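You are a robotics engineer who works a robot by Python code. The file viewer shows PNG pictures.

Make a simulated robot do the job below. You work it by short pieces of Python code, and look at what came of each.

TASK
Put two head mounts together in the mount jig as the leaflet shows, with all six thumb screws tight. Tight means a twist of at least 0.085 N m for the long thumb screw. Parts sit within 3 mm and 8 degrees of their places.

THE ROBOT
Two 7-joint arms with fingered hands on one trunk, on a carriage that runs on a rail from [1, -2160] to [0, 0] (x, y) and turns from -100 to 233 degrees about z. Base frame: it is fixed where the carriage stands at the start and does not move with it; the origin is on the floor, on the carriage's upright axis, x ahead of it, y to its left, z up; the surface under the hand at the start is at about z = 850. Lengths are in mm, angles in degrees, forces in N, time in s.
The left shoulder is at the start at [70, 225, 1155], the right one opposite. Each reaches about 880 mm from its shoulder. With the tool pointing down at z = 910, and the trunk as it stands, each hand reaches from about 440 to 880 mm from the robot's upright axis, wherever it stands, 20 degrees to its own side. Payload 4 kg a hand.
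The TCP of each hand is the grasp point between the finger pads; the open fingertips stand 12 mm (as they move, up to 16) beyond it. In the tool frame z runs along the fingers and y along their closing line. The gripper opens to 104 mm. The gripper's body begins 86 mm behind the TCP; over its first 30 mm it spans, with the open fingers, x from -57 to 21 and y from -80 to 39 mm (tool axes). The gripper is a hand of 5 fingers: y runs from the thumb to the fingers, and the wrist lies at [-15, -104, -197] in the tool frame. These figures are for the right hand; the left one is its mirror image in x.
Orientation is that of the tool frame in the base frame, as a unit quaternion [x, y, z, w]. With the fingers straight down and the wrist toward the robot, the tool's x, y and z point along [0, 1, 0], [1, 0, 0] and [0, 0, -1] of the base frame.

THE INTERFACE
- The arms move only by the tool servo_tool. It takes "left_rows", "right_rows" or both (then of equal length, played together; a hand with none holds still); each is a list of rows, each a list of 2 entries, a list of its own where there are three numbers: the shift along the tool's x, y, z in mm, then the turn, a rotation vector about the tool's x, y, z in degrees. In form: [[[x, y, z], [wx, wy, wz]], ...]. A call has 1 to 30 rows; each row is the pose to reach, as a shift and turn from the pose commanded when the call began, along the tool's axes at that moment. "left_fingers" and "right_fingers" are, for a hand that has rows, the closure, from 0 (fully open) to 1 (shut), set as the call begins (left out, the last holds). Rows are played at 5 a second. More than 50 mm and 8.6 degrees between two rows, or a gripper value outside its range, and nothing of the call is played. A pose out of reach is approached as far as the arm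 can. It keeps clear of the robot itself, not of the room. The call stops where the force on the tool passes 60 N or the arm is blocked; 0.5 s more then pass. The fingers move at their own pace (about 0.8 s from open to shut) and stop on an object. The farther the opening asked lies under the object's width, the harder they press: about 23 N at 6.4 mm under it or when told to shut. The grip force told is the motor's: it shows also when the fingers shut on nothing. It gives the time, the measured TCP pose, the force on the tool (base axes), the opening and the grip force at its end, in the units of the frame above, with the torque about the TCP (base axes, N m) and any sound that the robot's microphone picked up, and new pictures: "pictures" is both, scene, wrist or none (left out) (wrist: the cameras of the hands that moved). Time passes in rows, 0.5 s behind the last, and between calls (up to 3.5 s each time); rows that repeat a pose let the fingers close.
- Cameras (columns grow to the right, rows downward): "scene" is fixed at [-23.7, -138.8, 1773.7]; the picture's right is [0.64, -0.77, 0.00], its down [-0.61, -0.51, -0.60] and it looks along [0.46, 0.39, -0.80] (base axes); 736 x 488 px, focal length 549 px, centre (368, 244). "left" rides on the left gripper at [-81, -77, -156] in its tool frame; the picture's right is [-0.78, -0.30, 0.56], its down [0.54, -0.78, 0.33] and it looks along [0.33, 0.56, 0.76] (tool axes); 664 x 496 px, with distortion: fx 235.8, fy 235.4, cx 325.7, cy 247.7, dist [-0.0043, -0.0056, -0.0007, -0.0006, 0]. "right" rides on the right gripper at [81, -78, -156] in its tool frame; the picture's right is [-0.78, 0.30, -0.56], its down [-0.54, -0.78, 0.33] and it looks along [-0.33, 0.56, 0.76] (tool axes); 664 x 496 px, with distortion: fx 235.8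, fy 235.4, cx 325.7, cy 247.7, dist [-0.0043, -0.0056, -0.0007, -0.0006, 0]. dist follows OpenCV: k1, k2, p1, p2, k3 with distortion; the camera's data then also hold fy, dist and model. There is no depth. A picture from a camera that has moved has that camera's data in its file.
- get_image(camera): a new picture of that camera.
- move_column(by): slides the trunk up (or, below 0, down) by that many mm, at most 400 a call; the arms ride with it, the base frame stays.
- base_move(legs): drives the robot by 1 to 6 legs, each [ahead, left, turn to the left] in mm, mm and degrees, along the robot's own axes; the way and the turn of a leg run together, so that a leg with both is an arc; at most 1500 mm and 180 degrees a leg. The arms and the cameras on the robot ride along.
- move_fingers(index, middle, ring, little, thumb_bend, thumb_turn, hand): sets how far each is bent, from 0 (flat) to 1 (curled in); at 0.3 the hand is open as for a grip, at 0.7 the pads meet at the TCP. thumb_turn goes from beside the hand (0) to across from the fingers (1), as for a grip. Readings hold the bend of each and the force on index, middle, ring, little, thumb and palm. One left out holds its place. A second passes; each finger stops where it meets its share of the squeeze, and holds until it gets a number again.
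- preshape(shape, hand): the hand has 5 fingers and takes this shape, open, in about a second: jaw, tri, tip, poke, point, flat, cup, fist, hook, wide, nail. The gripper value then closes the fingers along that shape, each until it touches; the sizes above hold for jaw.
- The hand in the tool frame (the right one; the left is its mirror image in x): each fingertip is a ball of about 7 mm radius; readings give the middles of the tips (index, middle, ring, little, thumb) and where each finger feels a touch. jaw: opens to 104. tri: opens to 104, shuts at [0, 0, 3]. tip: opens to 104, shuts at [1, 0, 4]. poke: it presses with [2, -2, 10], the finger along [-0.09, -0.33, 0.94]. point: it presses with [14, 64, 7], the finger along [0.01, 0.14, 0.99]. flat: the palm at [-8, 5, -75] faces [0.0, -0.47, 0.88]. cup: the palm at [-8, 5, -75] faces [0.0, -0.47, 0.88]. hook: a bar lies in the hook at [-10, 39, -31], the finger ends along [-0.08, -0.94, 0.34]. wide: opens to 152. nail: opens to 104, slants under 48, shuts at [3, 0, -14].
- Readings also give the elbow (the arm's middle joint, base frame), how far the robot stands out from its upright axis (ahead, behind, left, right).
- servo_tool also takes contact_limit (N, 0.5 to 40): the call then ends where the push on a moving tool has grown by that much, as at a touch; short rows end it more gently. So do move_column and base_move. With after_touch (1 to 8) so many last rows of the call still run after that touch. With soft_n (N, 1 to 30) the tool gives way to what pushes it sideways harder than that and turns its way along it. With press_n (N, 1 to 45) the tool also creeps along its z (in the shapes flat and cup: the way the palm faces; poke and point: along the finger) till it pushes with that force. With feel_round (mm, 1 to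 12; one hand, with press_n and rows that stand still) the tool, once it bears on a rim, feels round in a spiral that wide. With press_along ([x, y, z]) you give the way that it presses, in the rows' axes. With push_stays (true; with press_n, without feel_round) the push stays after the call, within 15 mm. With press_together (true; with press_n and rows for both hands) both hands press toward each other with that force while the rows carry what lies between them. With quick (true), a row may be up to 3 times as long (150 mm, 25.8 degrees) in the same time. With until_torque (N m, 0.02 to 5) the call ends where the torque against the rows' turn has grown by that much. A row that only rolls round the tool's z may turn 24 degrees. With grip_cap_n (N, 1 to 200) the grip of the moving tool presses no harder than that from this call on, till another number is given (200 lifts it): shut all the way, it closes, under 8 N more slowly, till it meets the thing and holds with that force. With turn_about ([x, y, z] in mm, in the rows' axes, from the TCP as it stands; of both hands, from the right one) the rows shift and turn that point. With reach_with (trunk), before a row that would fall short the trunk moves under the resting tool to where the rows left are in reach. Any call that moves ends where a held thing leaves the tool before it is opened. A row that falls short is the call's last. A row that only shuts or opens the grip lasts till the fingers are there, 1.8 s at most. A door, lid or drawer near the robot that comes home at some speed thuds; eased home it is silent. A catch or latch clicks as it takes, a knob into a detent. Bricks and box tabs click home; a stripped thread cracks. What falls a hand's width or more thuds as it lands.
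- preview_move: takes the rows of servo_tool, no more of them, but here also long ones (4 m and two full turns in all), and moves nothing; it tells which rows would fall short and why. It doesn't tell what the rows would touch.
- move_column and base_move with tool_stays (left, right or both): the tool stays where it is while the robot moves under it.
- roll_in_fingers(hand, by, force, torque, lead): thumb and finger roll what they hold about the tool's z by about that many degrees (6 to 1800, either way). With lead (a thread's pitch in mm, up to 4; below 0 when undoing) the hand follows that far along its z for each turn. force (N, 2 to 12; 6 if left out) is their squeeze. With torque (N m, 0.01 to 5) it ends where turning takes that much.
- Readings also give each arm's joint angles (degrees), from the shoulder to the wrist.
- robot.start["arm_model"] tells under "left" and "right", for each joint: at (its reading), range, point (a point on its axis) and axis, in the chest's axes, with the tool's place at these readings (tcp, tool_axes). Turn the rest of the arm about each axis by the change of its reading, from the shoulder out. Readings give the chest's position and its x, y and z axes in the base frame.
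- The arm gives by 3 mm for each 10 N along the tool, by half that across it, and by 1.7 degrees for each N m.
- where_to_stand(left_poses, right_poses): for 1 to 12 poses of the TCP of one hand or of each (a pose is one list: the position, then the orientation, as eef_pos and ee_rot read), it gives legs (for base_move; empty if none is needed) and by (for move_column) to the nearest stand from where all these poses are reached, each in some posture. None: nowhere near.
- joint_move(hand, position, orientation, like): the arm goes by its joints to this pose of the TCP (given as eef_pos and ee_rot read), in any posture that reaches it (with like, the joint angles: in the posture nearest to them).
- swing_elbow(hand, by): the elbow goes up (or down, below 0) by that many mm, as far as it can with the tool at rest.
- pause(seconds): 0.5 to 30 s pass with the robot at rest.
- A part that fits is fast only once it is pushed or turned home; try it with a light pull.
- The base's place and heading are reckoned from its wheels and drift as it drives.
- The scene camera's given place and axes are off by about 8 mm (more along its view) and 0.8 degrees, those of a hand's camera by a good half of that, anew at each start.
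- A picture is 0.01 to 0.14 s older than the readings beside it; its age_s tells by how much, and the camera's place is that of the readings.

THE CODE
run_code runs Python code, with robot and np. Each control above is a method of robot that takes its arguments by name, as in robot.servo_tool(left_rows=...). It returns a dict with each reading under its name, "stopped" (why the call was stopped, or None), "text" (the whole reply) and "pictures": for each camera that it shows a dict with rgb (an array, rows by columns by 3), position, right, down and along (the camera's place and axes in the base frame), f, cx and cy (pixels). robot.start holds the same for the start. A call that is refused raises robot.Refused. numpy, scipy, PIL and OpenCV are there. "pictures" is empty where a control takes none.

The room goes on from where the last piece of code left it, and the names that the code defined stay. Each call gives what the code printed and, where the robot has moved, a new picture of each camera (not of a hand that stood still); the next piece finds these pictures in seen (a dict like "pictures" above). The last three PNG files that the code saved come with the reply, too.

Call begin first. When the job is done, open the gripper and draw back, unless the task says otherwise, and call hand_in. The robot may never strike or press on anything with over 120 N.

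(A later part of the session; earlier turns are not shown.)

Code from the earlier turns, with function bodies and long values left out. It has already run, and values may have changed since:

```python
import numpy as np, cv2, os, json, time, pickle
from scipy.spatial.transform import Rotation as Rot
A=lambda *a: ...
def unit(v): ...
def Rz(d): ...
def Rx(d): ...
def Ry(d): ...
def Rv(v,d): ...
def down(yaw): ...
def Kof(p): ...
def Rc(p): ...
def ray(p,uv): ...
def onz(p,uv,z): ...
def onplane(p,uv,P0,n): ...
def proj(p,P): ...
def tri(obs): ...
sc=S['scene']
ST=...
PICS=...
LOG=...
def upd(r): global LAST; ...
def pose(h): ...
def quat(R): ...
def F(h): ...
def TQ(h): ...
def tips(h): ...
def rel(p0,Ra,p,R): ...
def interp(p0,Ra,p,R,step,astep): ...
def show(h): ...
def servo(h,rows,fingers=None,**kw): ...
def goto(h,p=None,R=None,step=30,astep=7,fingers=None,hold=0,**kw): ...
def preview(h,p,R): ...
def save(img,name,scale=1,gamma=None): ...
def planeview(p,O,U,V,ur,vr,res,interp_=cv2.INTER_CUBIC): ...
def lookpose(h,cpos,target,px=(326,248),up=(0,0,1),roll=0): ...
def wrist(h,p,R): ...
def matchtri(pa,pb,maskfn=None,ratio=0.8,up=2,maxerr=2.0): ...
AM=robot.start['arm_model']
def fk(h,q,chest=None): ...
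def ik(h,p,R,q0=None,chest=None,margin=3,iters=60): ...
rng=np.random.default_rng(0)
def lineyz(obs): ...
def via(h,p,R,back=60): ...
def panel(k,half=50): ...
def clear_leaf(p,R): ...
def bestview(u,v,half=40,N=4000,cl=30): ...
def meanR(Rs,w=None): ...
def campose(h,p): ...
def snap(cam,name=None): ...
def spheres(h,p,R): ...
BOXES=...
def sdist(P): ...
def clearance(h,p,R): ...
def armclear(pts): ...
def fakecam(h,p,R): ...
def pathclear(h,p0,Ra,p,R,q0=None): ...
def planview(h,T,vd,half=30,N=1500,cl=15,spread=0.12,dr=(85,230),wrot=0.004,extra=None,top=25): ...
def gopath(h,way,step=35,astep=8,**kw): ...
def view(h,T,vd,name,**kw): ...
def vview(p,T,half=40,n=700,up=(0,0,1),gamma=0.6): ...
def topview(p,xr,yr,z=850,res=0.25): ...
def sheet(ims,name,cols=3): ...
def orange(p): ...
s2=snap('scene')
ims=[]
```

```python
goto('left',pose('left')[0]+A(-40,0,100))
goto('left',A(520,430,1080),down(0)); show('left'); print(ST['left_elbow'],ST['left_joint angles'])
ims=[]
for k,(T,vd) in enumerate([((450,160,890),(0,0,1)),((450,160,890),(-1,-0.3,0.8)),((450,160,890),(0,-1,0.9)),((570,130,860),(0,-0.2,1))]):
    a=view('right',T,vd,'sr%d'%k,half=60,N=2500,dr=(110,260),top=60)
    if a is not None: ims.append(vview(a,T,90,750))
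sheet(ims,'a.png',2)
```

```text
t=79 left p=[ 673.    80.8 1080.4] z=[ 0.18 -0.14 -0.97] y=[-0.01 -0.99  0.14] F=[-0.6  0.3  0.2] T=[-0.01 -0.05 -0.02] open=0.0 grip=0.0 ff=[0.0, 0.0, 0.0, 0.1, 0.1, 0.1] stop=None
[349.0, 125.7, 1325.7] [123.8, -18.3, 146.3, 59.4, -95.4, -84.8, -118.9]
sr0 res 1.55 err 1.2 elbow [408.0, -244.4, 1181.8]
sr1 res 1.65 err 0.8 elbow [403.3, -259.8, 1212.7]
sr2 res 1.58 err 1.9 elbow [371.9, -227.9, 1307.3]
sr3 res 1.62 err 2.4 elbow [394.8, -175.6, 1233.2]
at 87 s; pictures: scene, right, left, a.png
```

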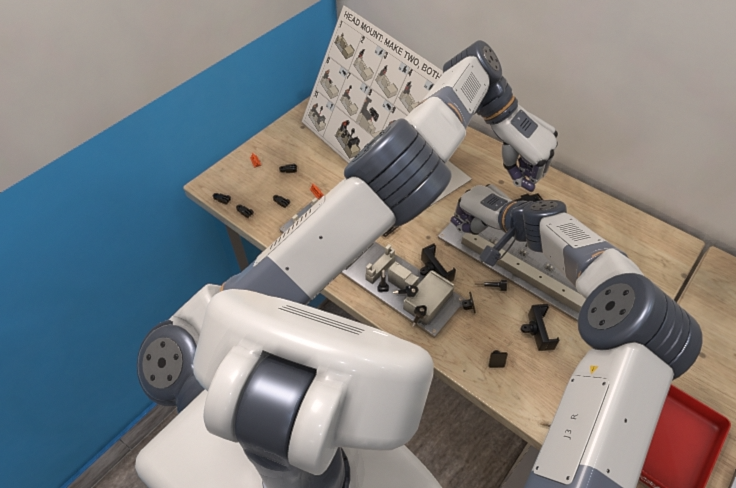

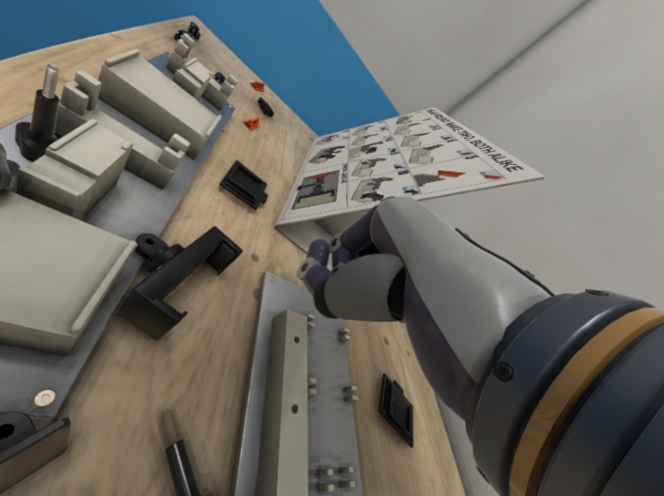

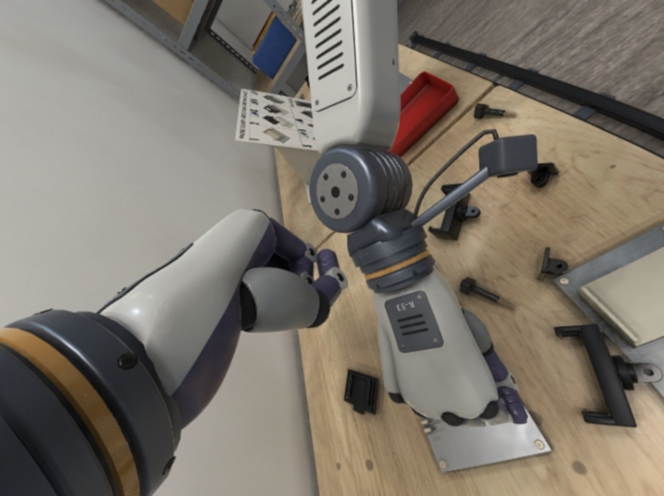

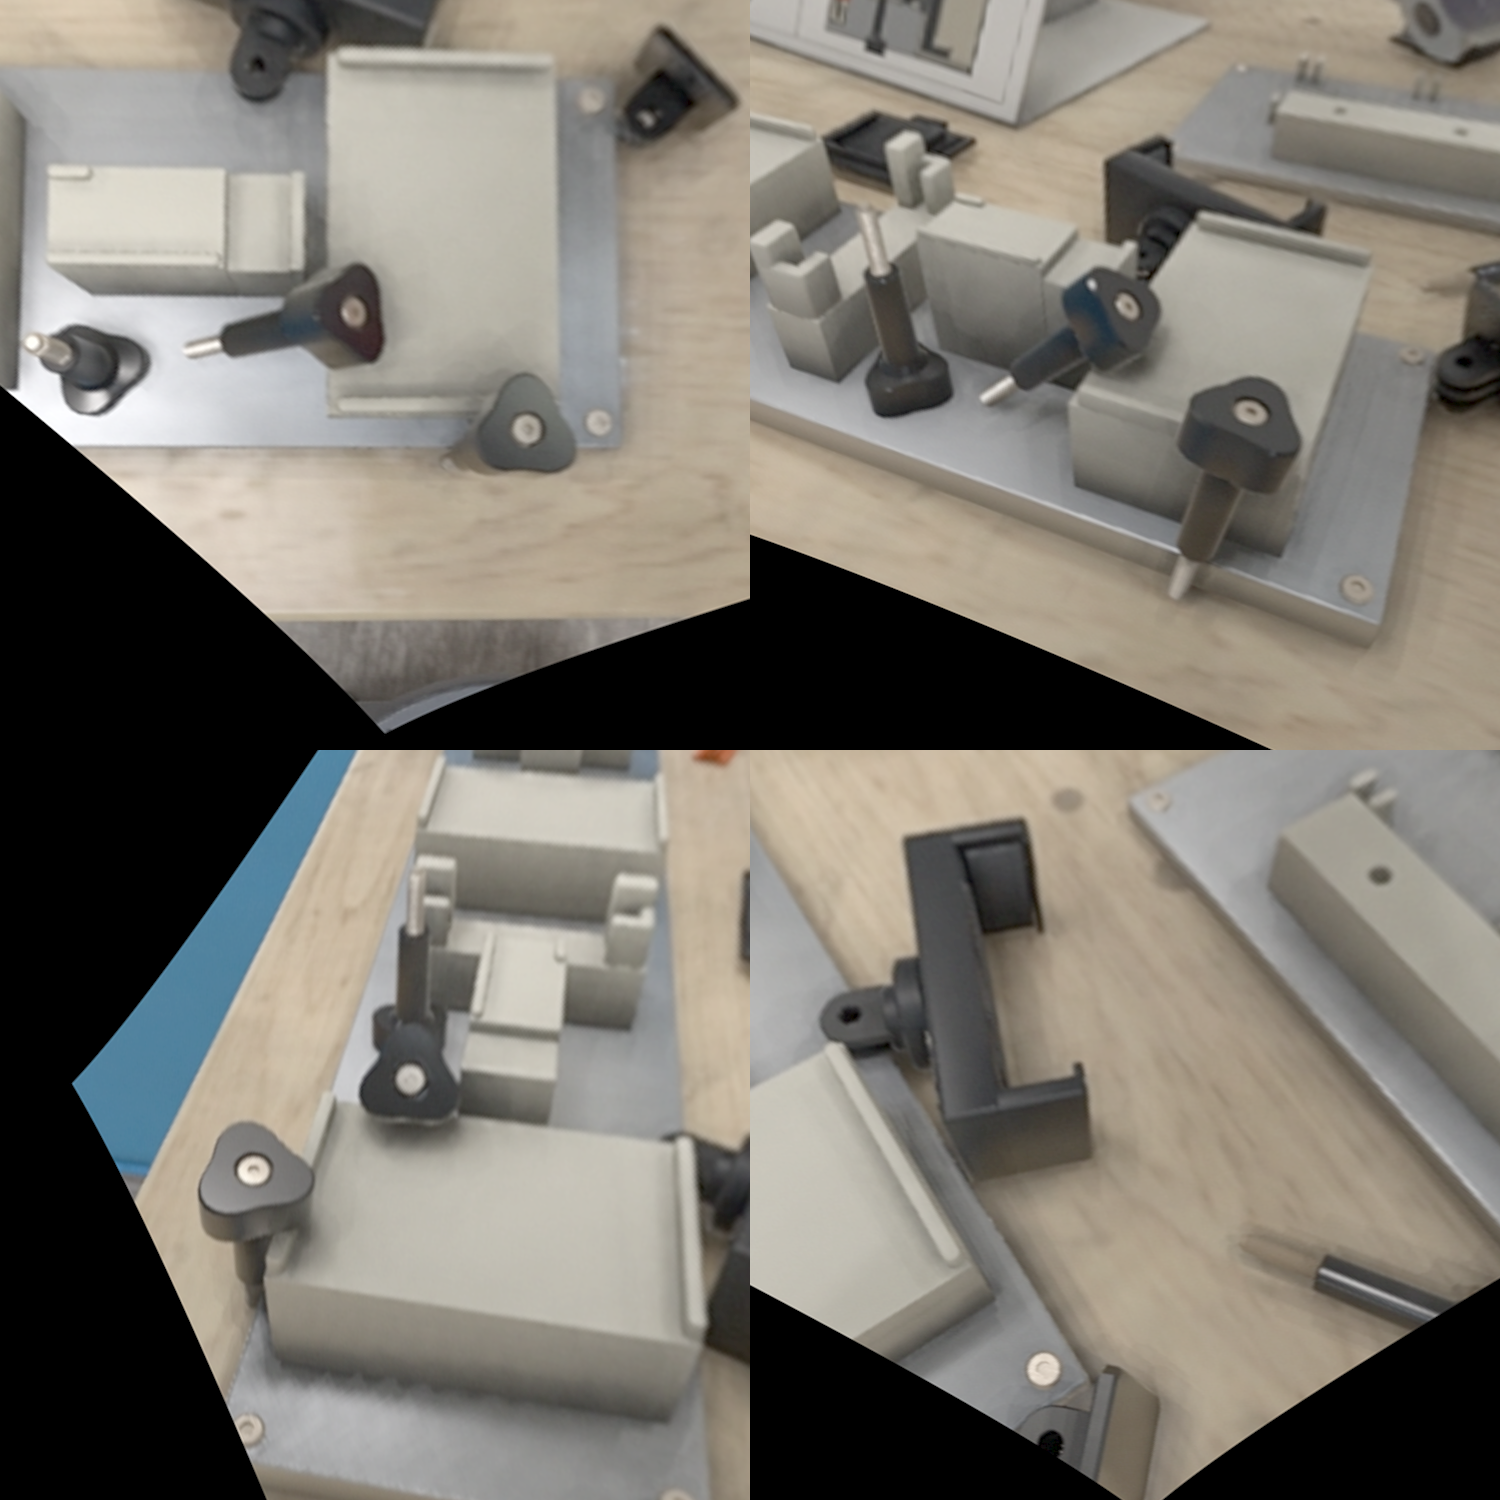

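```python
def extra(l): return [x for x in l['text'].split('\n') if not x.startswith(('left_','right_','time','trunk travel','robot x','stands','chest')) and 'joints allow a turn' not in x]
for l in LOG[-8:]: print(l['time'],l['left_eef_pos'],l['stopped'],extra(l),[k for k in l if k not in robot.start])
```

```text
74.6 [588.8, 283.9, 936.8] None [] ["left joints allow a turn about the tool's z of"]
76.7 [726.8, 49.6, 979.5] None [] ["left joints allow a turn about the tool's z of"]
78.1 [686.1, 50.2, 1080.6] None [] ["left joints allow a turn about the tool's z of"]
79.1 [673.0, 80.8, 1080.4] None ["left hand out of reach, approached as far as the arm can: row 2 (row 2: the arm would meet the robot's body; short by 27.0 mm and 6.0 degrees)"] ['left hand out of reach, approached as far as the arm can', "left joints allow a turn about the tool's z of"]
80.8 [673.4, 80.4, 1080.1] None [] ["right joints allow a turn about the tool's z of"]
82.8 [673.4, 80.8, 1080.0] None [] ["right joints allow a turn about the tool's z of"]
85.3 [673.5, 80.7, 1079.9] None [] ["right joints allow a turn about the tool's z of"]
87.2 [672.9, 80.7, 1078.7] None [] ["right joints allow a turn about the tool's z of"]
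at 87 s; pictures: none, as the robot has not moved
```

```python
lib6=r'''
def extra(l): return [x for x in l['text'].split('\n') if not x.startswith(('left_','right_','time','trunk travel','robot x','stands','chest')) and 'joints allow a turn' not in x and x.strip() and not x.startswith('at ')]
def upd(r):
    global LAST
    LAST=r
    for k,v in r.items():
        if k not in('pictures','text'): ST[k]=v
    LOG.append({k:v for k,v in r.items() if k not in('pictures',)})
    ex=extra(r)
    r['short']=any('out of reach' in x for x in ex)
    if ex and not QUIET: print('  >>',' | '.join(ex)[:420])
    return r
QUIET=False
def gopath(h,way,step=35,astep=8,hold=0,**kw):
    p0,Ra=pose(h); L=[]; a=(p0,Ra)
    for b in way: L+=interp(a[0],a[1],A(b[0]),b[1],step,astep); a=(A(b[0]),b[1])
    L+=[L[-1]]*hold
    while L:
        p0,Ra=pose(h); r=servo(h,[rel(p0,Ra,*x) for x in L[:30]],**kw); L=L[30:]
        if r['stopped'] or r['short']: print('STOP',h,r['stopped']); return r
    return r
def goto(h,p=None,R=None,step=30,astep=7,**kw):
    p0,Ra=pose(h)
    return gopath(h,[(p0 if p is None else p,Ra if R is None else R)],step,astep,**kw)
def jmove(h,p,R,like=None):
    a=dict(hand=h,position=[float(x) for x in p],orientation=quat(R))
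    if like is not None: a['like']=[float(x) for x in like]
    return upd(robot.joint_move(**a))
'''
open('/workdir/lib6.py','w').write(lib6); exec(lib6)
goto('right',pose('right')[0]+A(-20,-100,70)); show('right')
goto('left',A(600,80,1230)); show('left'); print(ST['left_joint angles'])
```

```text
t=89 right p=[625.5  68.3 993.1] z=[ 0.17  0.3  -0.94] y=[0.16 0.93 0.33] F=[-0.8 -0.6 -1.4] T=[ 0.06 -0.05 -0.03] open=0.1 grip=0.1 ff=[0.0, 0.0, 0.0, 0.1, 0.0, 0.1] stop=None
  >> left hand out of reach, approached as far as the arm can: row 1 (row 1: the arm would meet the robot's body; short by 28.0 mm and 0.0 degrees)
STOP left None
t=90 left p=[ 672.5   81.1 1079.9] z=[ 0.18 -0.14 -0.97] y=[-0.01 -0.99  0.14] F=[0.6 0.7 2.8] T=[-0.07  0.06 -0.03] open=0.0 grip=0.1 ff=[0.1, 0.0, 0.0, 0.0, 0.0, 0.0] stop=None
[123.7, -18.2, 146.3, 59.1, -95.5, -85.0, -118.6]
at 90 s; pictures: scene, right
```

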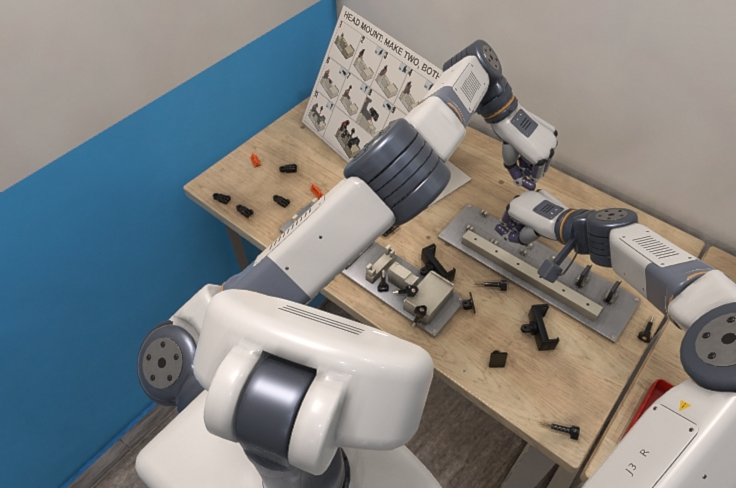

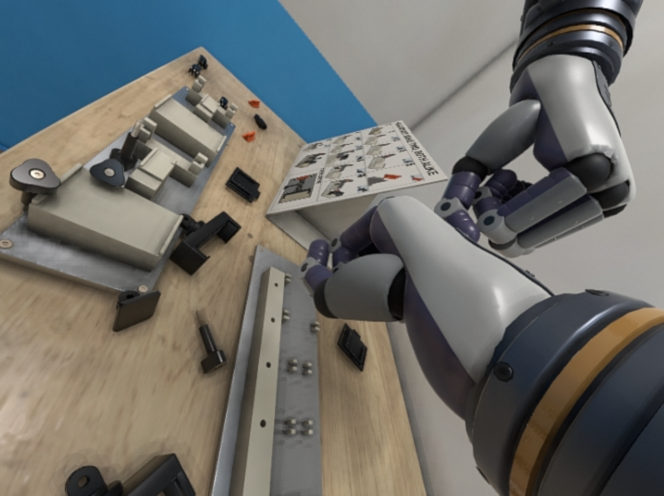

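```python
goto('right',A(580,-200,1050),down(30)); show('right')
upd(robot.move_column(by=150)); show('left')
try:
    jmove('left',A(480,400,1250),down(-20),like=[60,50,-60,90,60,-80,40])
except robot.Refused as e: print(e)
show('left'); print(ST['left_joint angles'],ST['left_elbow'],ST['chest position'])
```

```text
>> right hand out of reach, approached as far as the arm can: row 4 (row 4: joint 3, 5 at its end (1 is at the shoulder); short by 6.0 mm and 1.0 degrees)
STOP right None
t=91 right p=[ 608.6  -35.3 1014.2] z=[ 0.14  0.19 -0.97] y=[0.48 0.84 0.23] F=[0.4 0.6 0.1] T=[-0.02  0.03 -0.01] open=0.1 grip=0.0 ff=[0.1, 0.0, 0.1, 0.0, 0.0, 0.0] stop=None
t=93 left p=[ 674.9   80.4 1227.3] z=[ 0.18 -0.14 -0.97] y=[ 0.   -0.99  0.14] F=[ 0.3 -0.2 -0.2] T=[-0.02  0.01 -0.01] open=0.0 grip=0.0 ff=[0.1, 0.0, 0.1, 0.1, 0.0, 0.0] stop=None
t=104 left p=[ 480.   400.4 1250.7] z=[-0. -0. -1.] y=[ 0.94 -0.35 -0.  ] F=[ 0.  -0.9 -0.4] T=[-0.01  0.01 -0.03] open=0.0 grip=0.1 ff=[0.0, 0.0, 0.0, 0.1, 0.0, 0.0] stop=None
[56.1, 80.9, -26.6, 109.5, 91.4, -83.0, 6.1] [133.9, 560.0, 1288.6] [0.0, 0.4, 1308.1]
at 105 s; pictures: scene, right, left
```

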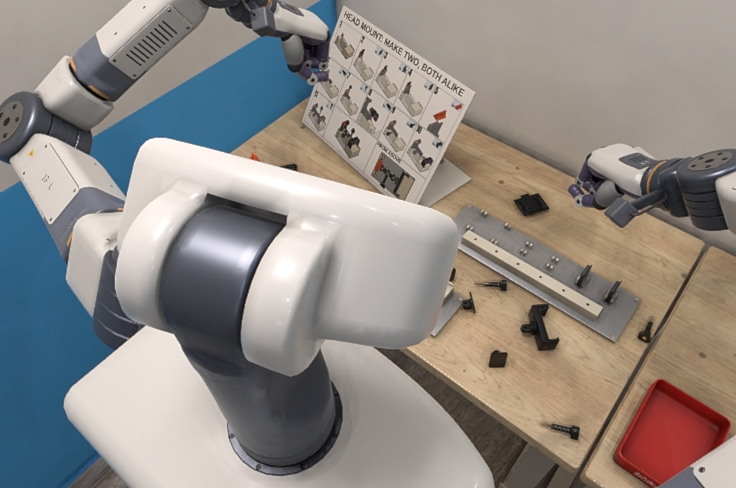

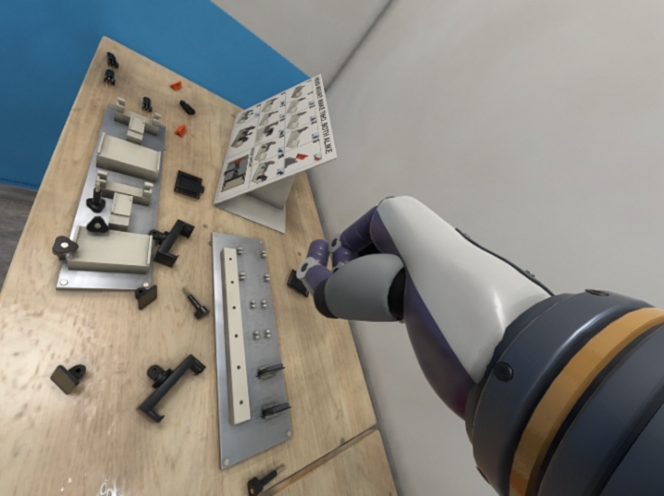

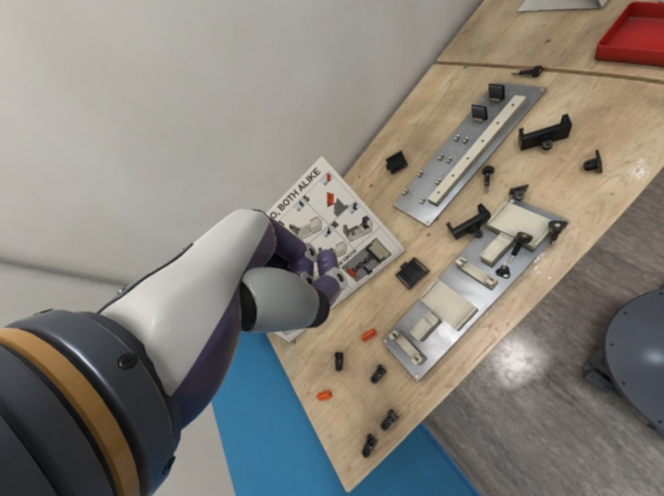

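```python
lib7=r'''
def chest_at(z=None,y=None,head=None):
    c=A(ST['chest position']); C=A(ST['chest axes']).T
    if z is not None: c[2]=z
    if y is not None: c[1]=y
    if head is not None: C=Rz(head)
    return c,C
def qmargin(h,q):
    rg=A(AM[h]['range']); return np.minimum(q-rg[:,0],rg[:,1]-q)
def iksols(h,p,R,chest=None,n=24):
    rg=A(AM[h]['range']); out=[]
    for i in range(n):
        q0=A(rng.uniform(10,110),rng.uniform(15,95),rng.uniform(-100,30),rng.uniform(30,120),rng.uniform(-150,150),rng.uniform(-100,100),rng.uniform(-150,150))
        q,e,pts=ik(h,p,R,q0,chest,margin=4,iters=40)
        if e<2e-3: out.append((qmargin(h,q).min(),q,pts))
    out.sort(key=lambda x:-x[0]); return out
'''
open('/workdir/lib7.py','w').write(lib7); exec(lib7)
print(ST['right_joint angles'])
for h,p,yaw in [('right',A(560,-100,950),0),('right',A(560,-100,950),60),('right',A(480,200,930),90),('right',A(480,200,930),45),('left',A(480,400,930),-90),('left',A(480,400,930),0)]:
    print(h,p,yaw)
    for m,q,pts in iksols(h,p,down(yaw),chest_at(1155))[:5]: print('   ',round(m),q.round(),pts[3].round())
```

```text
[129.9, 20.4, -146.7, 94.3, -163.1, -15.2, -77.1]
right [ 560. -100.  950.] 0
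    32 [ 87.  38. -88. 112.  52. -82.  77.] [ 350. -418. 1142.]
    32 [ 105.   36. -110.  112.   59.  -69.   86.] [ 349. -408. 1224.]
    32 [  86.   38.  -87.  112. -128.   82. -104.] [ 350. -418. 1137.]
    32 [  91.   38.  -92.  112. -126.   79. -101.] [ 350. -418. 1159.]
    27 [ 77.  37. -76. 112.  47. -88.  71.] [ 348. -412. 1095.]
right [ 560. -100.  950.] 60
    43 [  97.   45. -100.  101.   97.  -47.   -6.] [ 325. -449. 1181.]
    43 [ 73.  43. -68. 101.  83. -65.  -6.] [ 322. -442. 1085.]
    43 [ 80.  44. -78. 101.  87. -59.  -5.] [ 323. -449. 1116.]
    34 [ 57.  34. -45. 101.  72. -81. -10.] [ 319. -405. 1009.]
    26 [ 51.  28. -34. 101.  65. -89. -13.] [ 317. -374.  974.]
right [480. 200. 930.] 90
    24 [ 84.   1. -87.  80.  92. -56. -15.] [ 409. -213. 1120.]
    24 [ 82.   1. -84.  80.  90. -58. -15.] [ 407. -212. 1109.]
    22 [ 100.   -1. -108.   80.  117.  -39.  -21.] [ 405. -201. 1210.]
    21 [ 69.  -2. -68.  80.  75. -71. -17.] [ 390. -195. 1042.]
    21 [ 68.  -2. -66.  80.  73. -73. -17.] [ 387. -192. 1035.]
right [480. 200. 930.] 45
    23 [ 83.   0. -87.  92.  55. -68.  52.] [ 407. -205. 1113.]
    23 [ 80.  -0. -84.  92.  52. -71.  50.] [ 405. -203. 1096.]
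    22 [ 72.  -1. -77.  92.  47. -77.  44.] [ 395. -196. 1056.]
    21 [ 72.  -2. -76.  92.  46. -77.  44.] [ 394. -196. 1055.]
    21 [ 70.  -2. -74.  92.  45. -79.  42.] [ 390. -193. 1044.]
left [480. 400. 930.] -90
    35 [ 86.  75. -90.  86. 126. -80. -83.] [ 178.  548. 1148.]
    33 [ 78.  75. -80.  86. 124. -82. -82.] [ 177.  548. 1136.]
    31 [ 69.  74. -68.  86. 121. -84. -80.] [ 177.  547. 1122.]
    31 [ 69.  74. -68.  86. 120. -84. -80.] [ 177.  547. 1121.]
    30 [ 65.  73. -63.  86. 119. -85. -80.] [ 177.  546. 1115.]
left [480. 400. 930.] 0
    23 [  2.  82.  -2. 121.  63. -63.  35.] [  91.  562. 1106.]
    23 [ 26.  89. -31. 121.  64. -56.  39.] [  93.  565. 1147.]
    23 [-12. 100.   0. 121.  66. -46.  45.] [ 101.  560. 1208.]
    23 [ 75.  89. -80. 121.  65. -55.  40.] [  93.  565. 1152.]
    23 [  4.  85.  -6. 121.  64. -59.  37.] [  92.  564. 1128.]
at 105 s; pictures: none, as the robot has not moved
```

```python
QN=[80,44,-78,101,87,-59,-5]
jmove('right',A(540,-120,1230),down(60),like=QN); show('right'); print(ST['right_joint angles'])
goto('left',A(450,380,1250),down(-50)); print(ST['left_joint angles'])
upd(robot.move_column(by=-150)); show('left'); show('right')
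ims=[]
for k,(T,vd) in enumerate([((700,-90,870),(-0.1,0,1)),((700,-90,875),(-0.6,-0.6,0.7)),((560,-70,865),(0,0,1)),((440,-60,865),(0,0,1)),((430,-210,860),(0,0,1)),((680,-225,860),(0,0,1))]):
    a=view('right',T,vd,'su%d'%k,half=50,N=1500,dr=(100,240),top=40,wrot=0.006)
    if a is not None: ims.append(vview(a,T,70,620))
sheet(ims,'a.png',3)
```

```text
t=111 right p=[ 540.1 -119.2 1229.9] z=[ 0. -0. -1.] y=[ 0.5   0.86 -0.  ] F=[ 0.4 -0.6  0.5] T=[ 0.02 -0.01  0.01] open=0.1 grip=0.1 ff=[0.0, 0.0, 0.0, 0.0, 0.0, 0.0] stop=None
[89.6, 45.9, -68.8, 102.0, 96.0, -73.7, -3.0]
[52.1, 80.5, -22.8, 106.4, 108.5, -86.3, -23.5]
t=115 left p=[ 448.2  379.7 1100.5] z=[ 0.  0. -1.] y=[ 0.64 -0.77 -0.  ] F=[ 0.2 -0.4  0.2] T=[-0.01  0.01 -0.02] open=0.0 grip=0.1 ff=[0.0, 0.1, 0.1, 0.0, 0.0, 0.0] stop=None
t=115 right p=[ 538.8 -120.9 1080.3] z=[ 0. -0. -1.] y=[ 0.5   0.86 -0.  ] F=[ 0.  -0.2  0.2] T=[-0.02  0.01  0.  ] open=0.1 grip=0.1 ff=[0.0, 0.0, 0.0, 0.0, 0.0, 0.0] stop=None
su0 res 1.74 err 4.7 elbow [400.3, -291.1, 1097.4]
su1 res 1.98 err 2.2 elbow [314.3, -392.7, 994.9]
su2 res 1.61 err 1.3 elbow [342.9, -405.3, 1066.1]
su3 res 1.80 err 1.9 elbow [346.6, -398.3, 1066.7]
su4 res 1.73 err 1.3 elbow [268.6, -485.9, 1067.5]
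su5 res 1.85 err 1.4 elbow [408.3, -260.1, 1144.5]
at 126 s; pictures: scene, right, left, a.png
```

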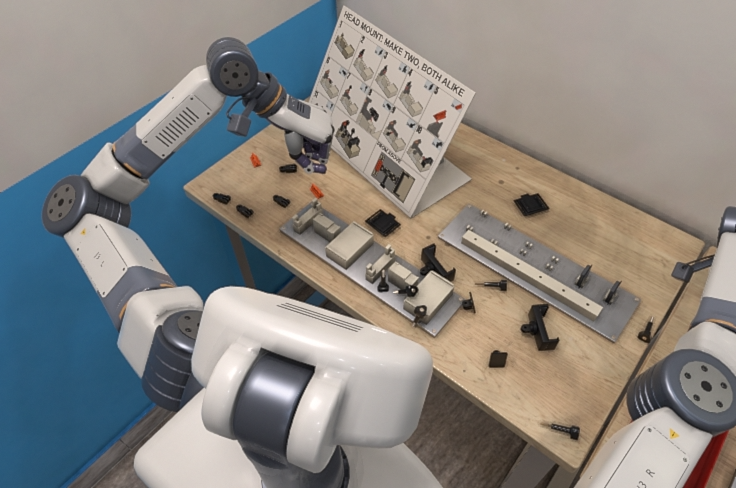

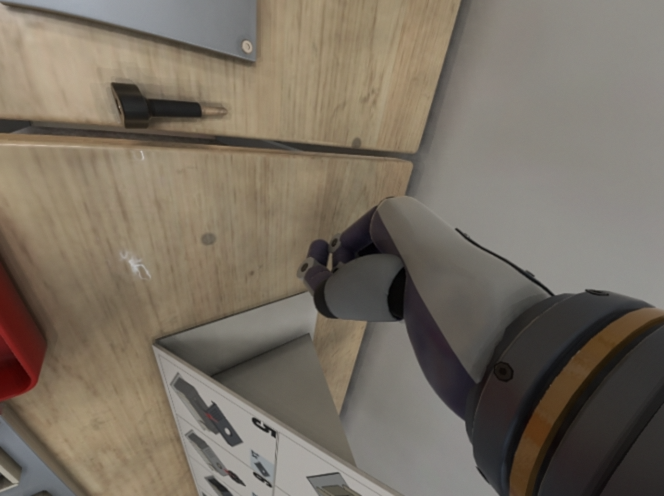

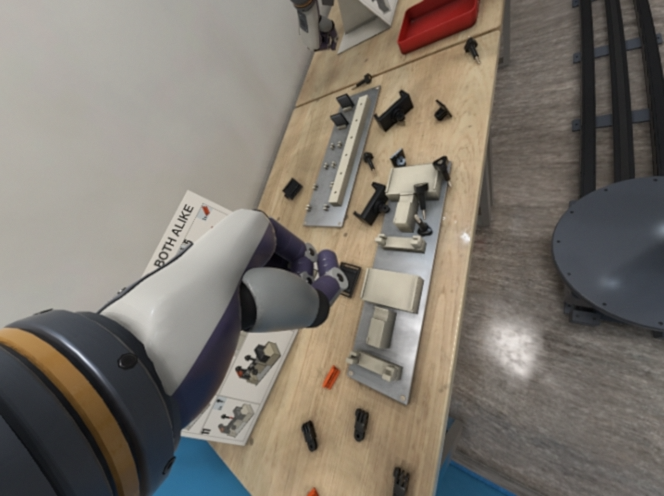

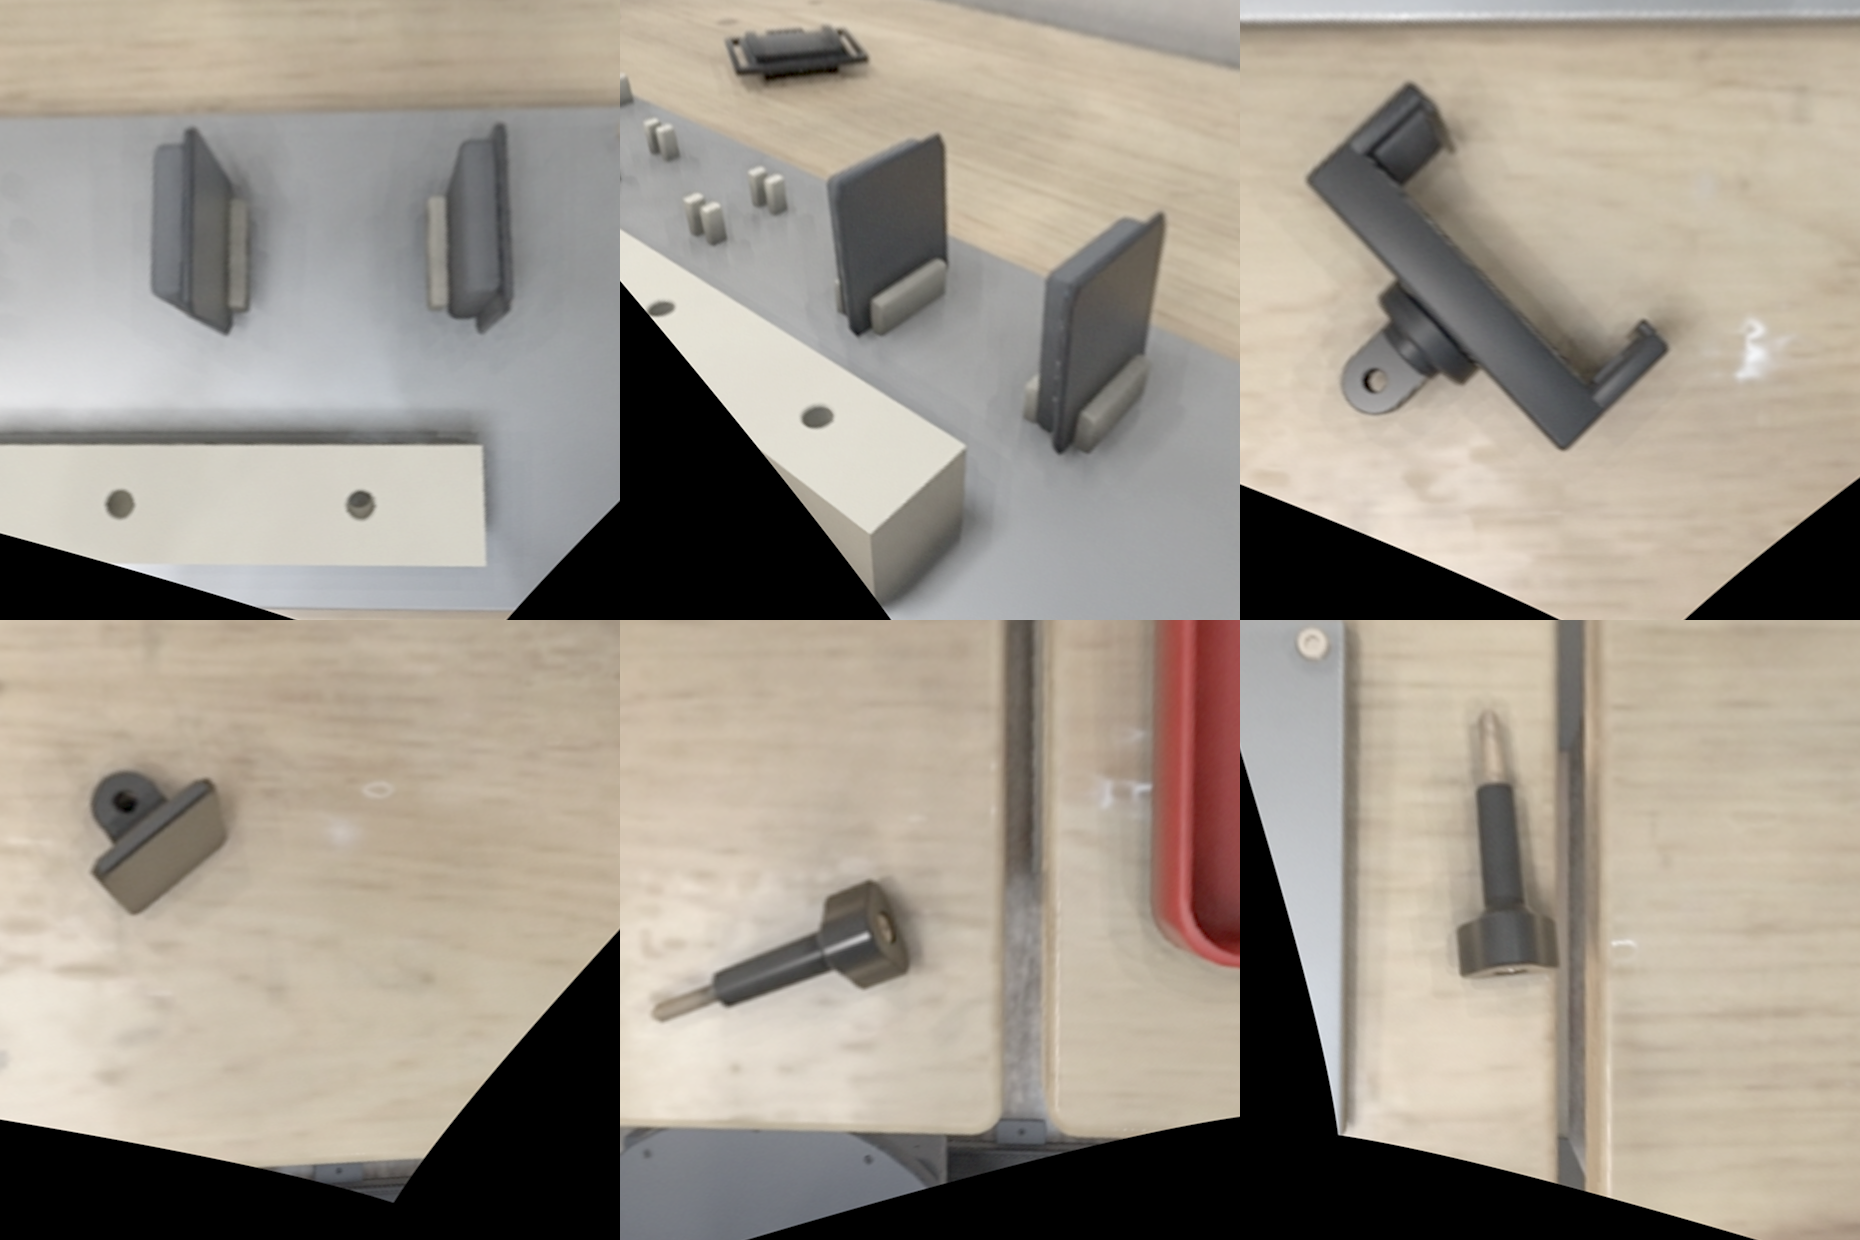

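```python
show('right'); a=PICS['su5']; print(onz(a,(153,343),850),onz(a,(313,293),850))
goto('right',pose('right')[0]+A(-60,110,70))
BOXES['leaf2']=([620,-900,850],[900,-385,1125]); BOXES['tray']=([400,-450,850],[670,-262,910])
goto('right',A(600,-100,1050),down(50))
ims=[]
for k,(T,vd) in enumerate([((825,115,858),(-0.3,0,1)),((825,115,858),(-0.3,-1,0.7)),((535,55,865),(0,0,1)),((535,55,865),(-0.5,-0.7,0.7)),((440,-40,865),(0.7,0.1,0.8)),((600,50,860),(0,-0.2,1))]):
    a=view('right',T,vd,'sx%d'%k,half=40,N=1500,dr=(90,240),top=40,wrot=0.006)
    if a is not None: ims.append(vview(a,T,55,620))
sheet(ims,'a.png',3)
```

```text
t=126 right p=[ 775.5 -327.   937.5] z=[-0.07 -0.71 -0.7 ] y=[ 0.69  0.47 -0.55] F=[-0.4 -0.4  0.6] T=[ 0.01 -0.01 -0.01] open=0.1 grip=0.1 ff=[0.0, 0.1, 0.0, 0.0, 0.1, 0.0] stop=None
[ 655.88 -408.27  850.  ] [ 833.48 -412.96  850.  ]
no view sx0
no view sx1
sx2 res 1.66 err 1.5 elbow [403.3, -264.2, 1097.2]
sx3 res 2.25 err 1.9 elbow [345.7, -355.2, 1010.7]
sx4 res 1.61 err 2.1 elbow [400.7, -224.9, 1075.9]
sx5 res 1.62 err 1.3 elbow [408.3, -220.6, 1131.0]
at 139 s; pictures: scene, right, a.png
```

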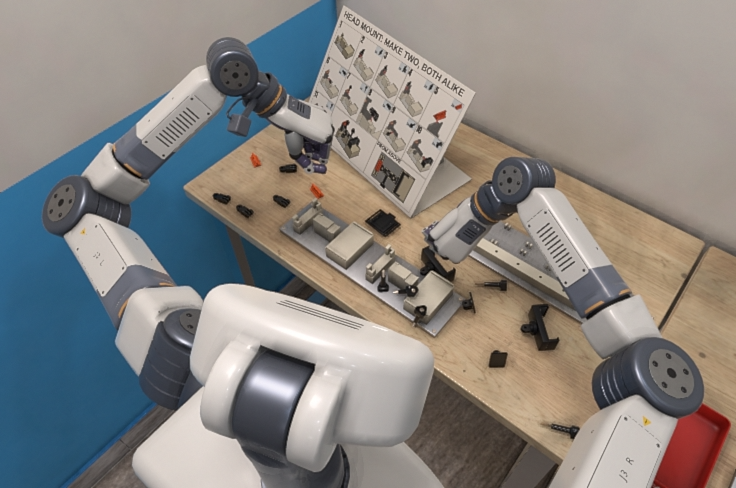

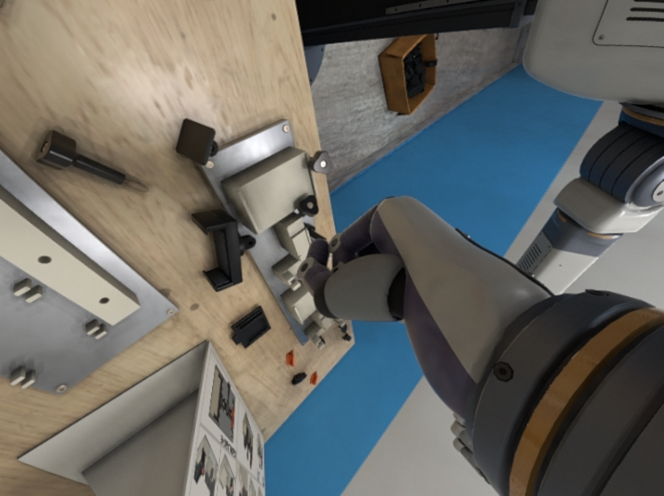

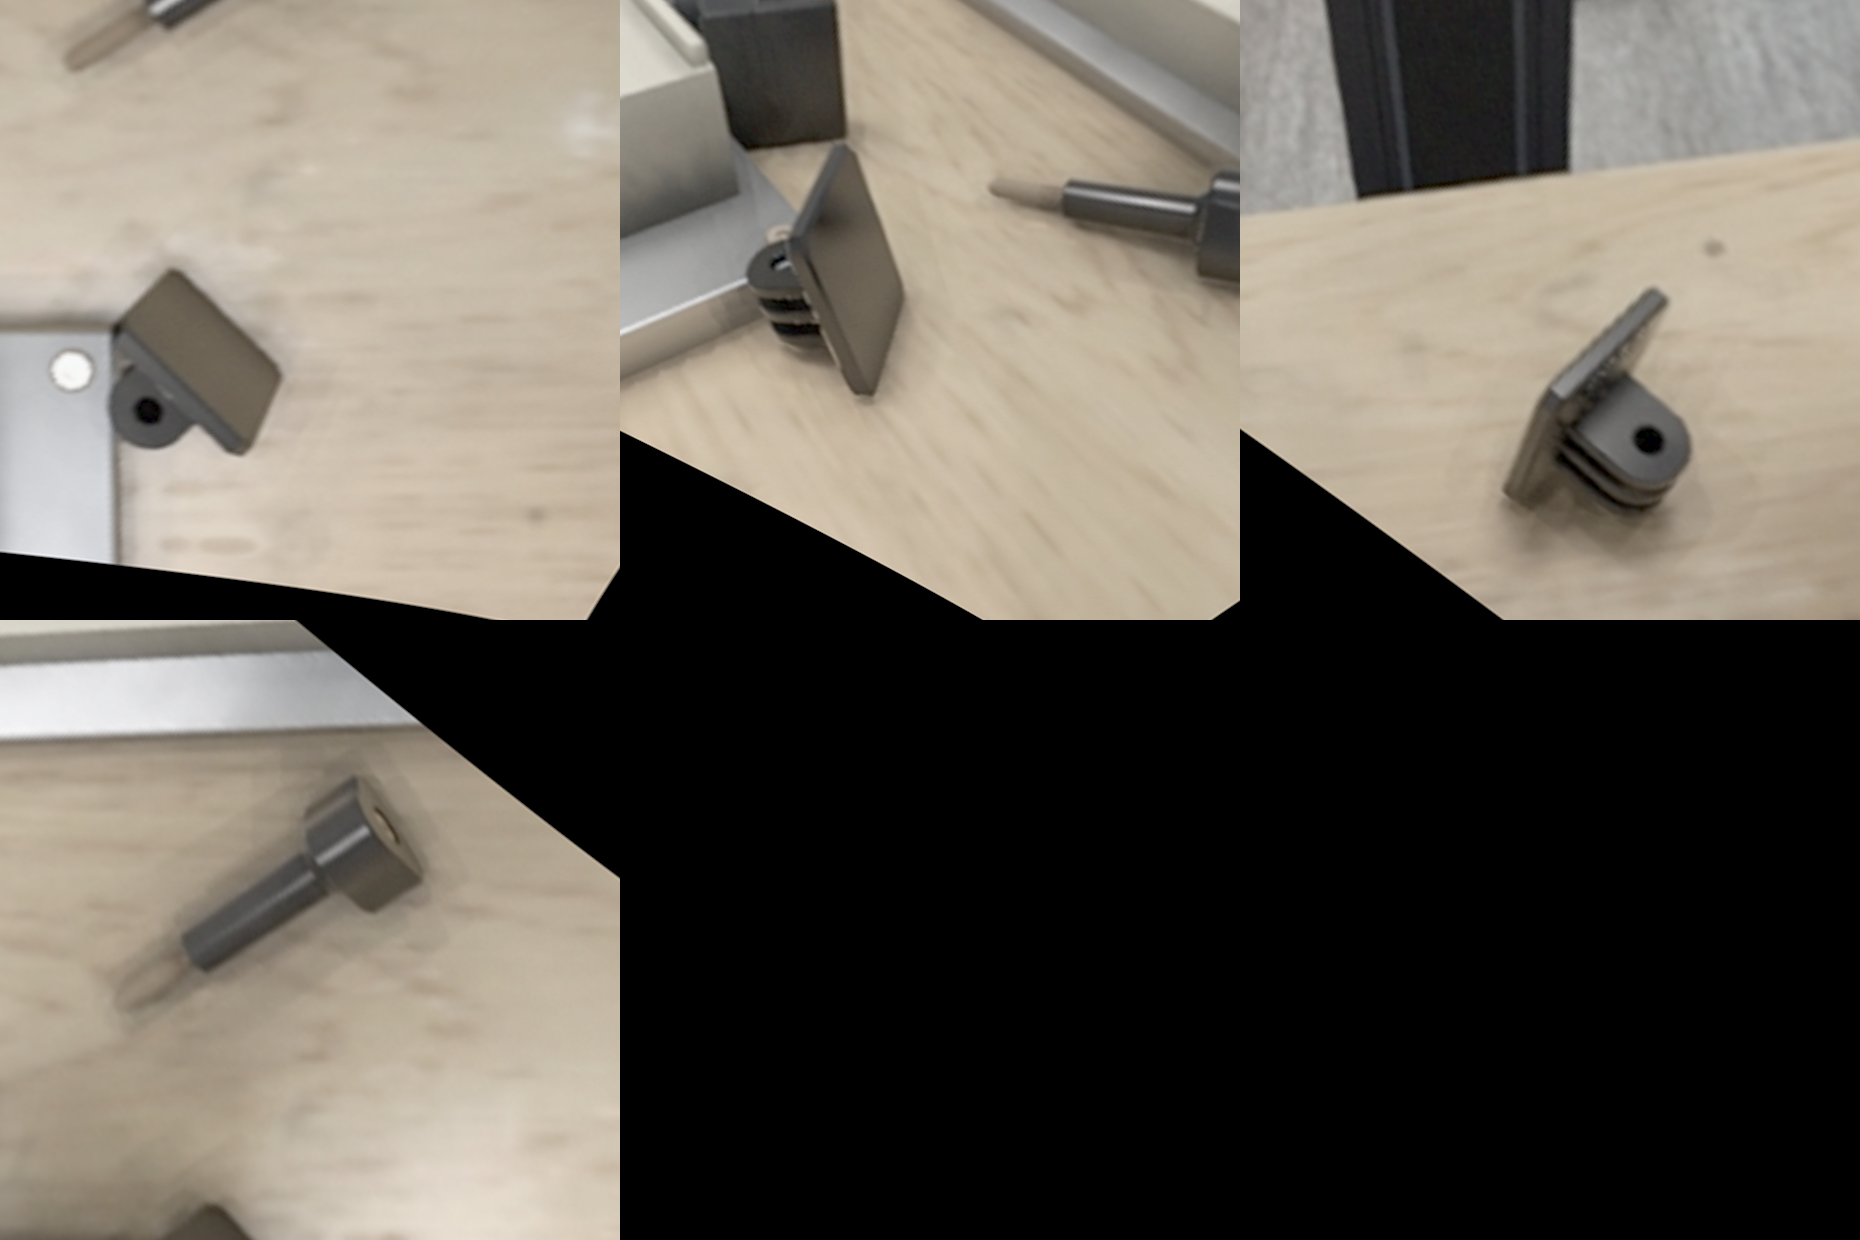

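```python
goto('left',A(430,520,1130),down(-40))
goto('right',A(540,120,1040),down(80))
for k,(p,yaw,tilt) in enumerate([((520,260,1010),90,0),((540,330,990),60,0),((560,380,980),30,0),((520,400,980),70,-20),((500,380,980),110,0),((480,250,1020),130,0),((500,200,1020),10,0),((560,150,1000),-20,0),((560,300,1000),60,25)]):
    R=down(yaw)@Rx(tilt)
    cl,e,q=pathclear('right',*pose('right'),A(p),R)
    if cl<10 or e>0.01: print('skip',k,cl,e); continue
    goto('right',A(p),R); snap('right','cr%d'%k)
goto('right',A(540,-100,1060),down(60))
for k,(p,yaw,tilt) in enumerate([((480,480,990),-60,0),((470,400,990),-30,0),((470,400,990),-90,0),((480,300,1010),-60,20),((500,250,1020),-30,0),((580,200,1000),-60,0),((660,130,1000),-50,0),((480,330,1010),-110,0),((480,400,1000),0,0)]):
    R=down(yaw)@Rx(tilt)
    cl,e,q=pathclear('left',*pose('left'),A(p),R)
    if cl<10 or e>0.01: print('skip',k,cl,e); continue
    goto('left',A(p),R); snap('left','cl%d'%k)
goto('left',A(470,450,1080),down(-50))
for h in ('left','right'):
    D=[]
    for n,p in PICS.items():
        if p['cam']==h and 'q' in p:
            pc,Rm=campose(h,p); pf,Rf,_,_=fk(h,p['q'],p['chest']); Rt=p['Rt']
            D.append(np.r_[Rt.T@(pc-p['tcp']),Rt.T@(pf-p['tcp']),pf-p['tcp'],np.degrees(Rot.from_matrix(Rt.T@Rm).as_rotvec()),np.degrees(Rot.from_matrix(Rt.T@Rf).as_rotvec())])
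    print(h,len(D)); print(np.mean(D,0)); print(np.std(D,0))
print(ST['left_joint angles'],ST['right_joint angles'])
```

```text
skip 1 54.400449283301285 0.08839331248520693
skip 2 54.99830968050631 0.29163257034191953
skip 3 56.422203692780926 0.11583319243939916
skip 4 57.2596990522584 0.30489359396644544
skip 8 49.734320276487935 0.2874975415220486
left 16
[-0.39 -0.32  0.49 -0.35 -0.04 -0.06 -0.23 -0.29  0.08 -0.01 -0.1   0.04  0.01 -0.01  0.02]
[0.88 0.57 0.5  0.86 0.45 1.03 0.8  0.61 0.98 0.07 0.08 0.07 0.08 0.09 0.08]
right 18
[-0.07 -0.06  0.64 -0.44 -0.41  0.04  0.19 -0.57 -0.19  0.02 -0.19 -0.04  0.   -0.01  0.04]
[0.86 1.08 1.2  0.76 0.96 0.92 0.97 0.66 0.97 0.09 0.08 0.11 0.08 0.07 0.08]
[55.4, 83.6, -32.0, 94.0, 111.8, -84.9, -37.8] [94.2, 45.6, -79.3, 103.4, 96.6, -65.4, -1.3]
at 176 s; pictures: scene, right, left
```

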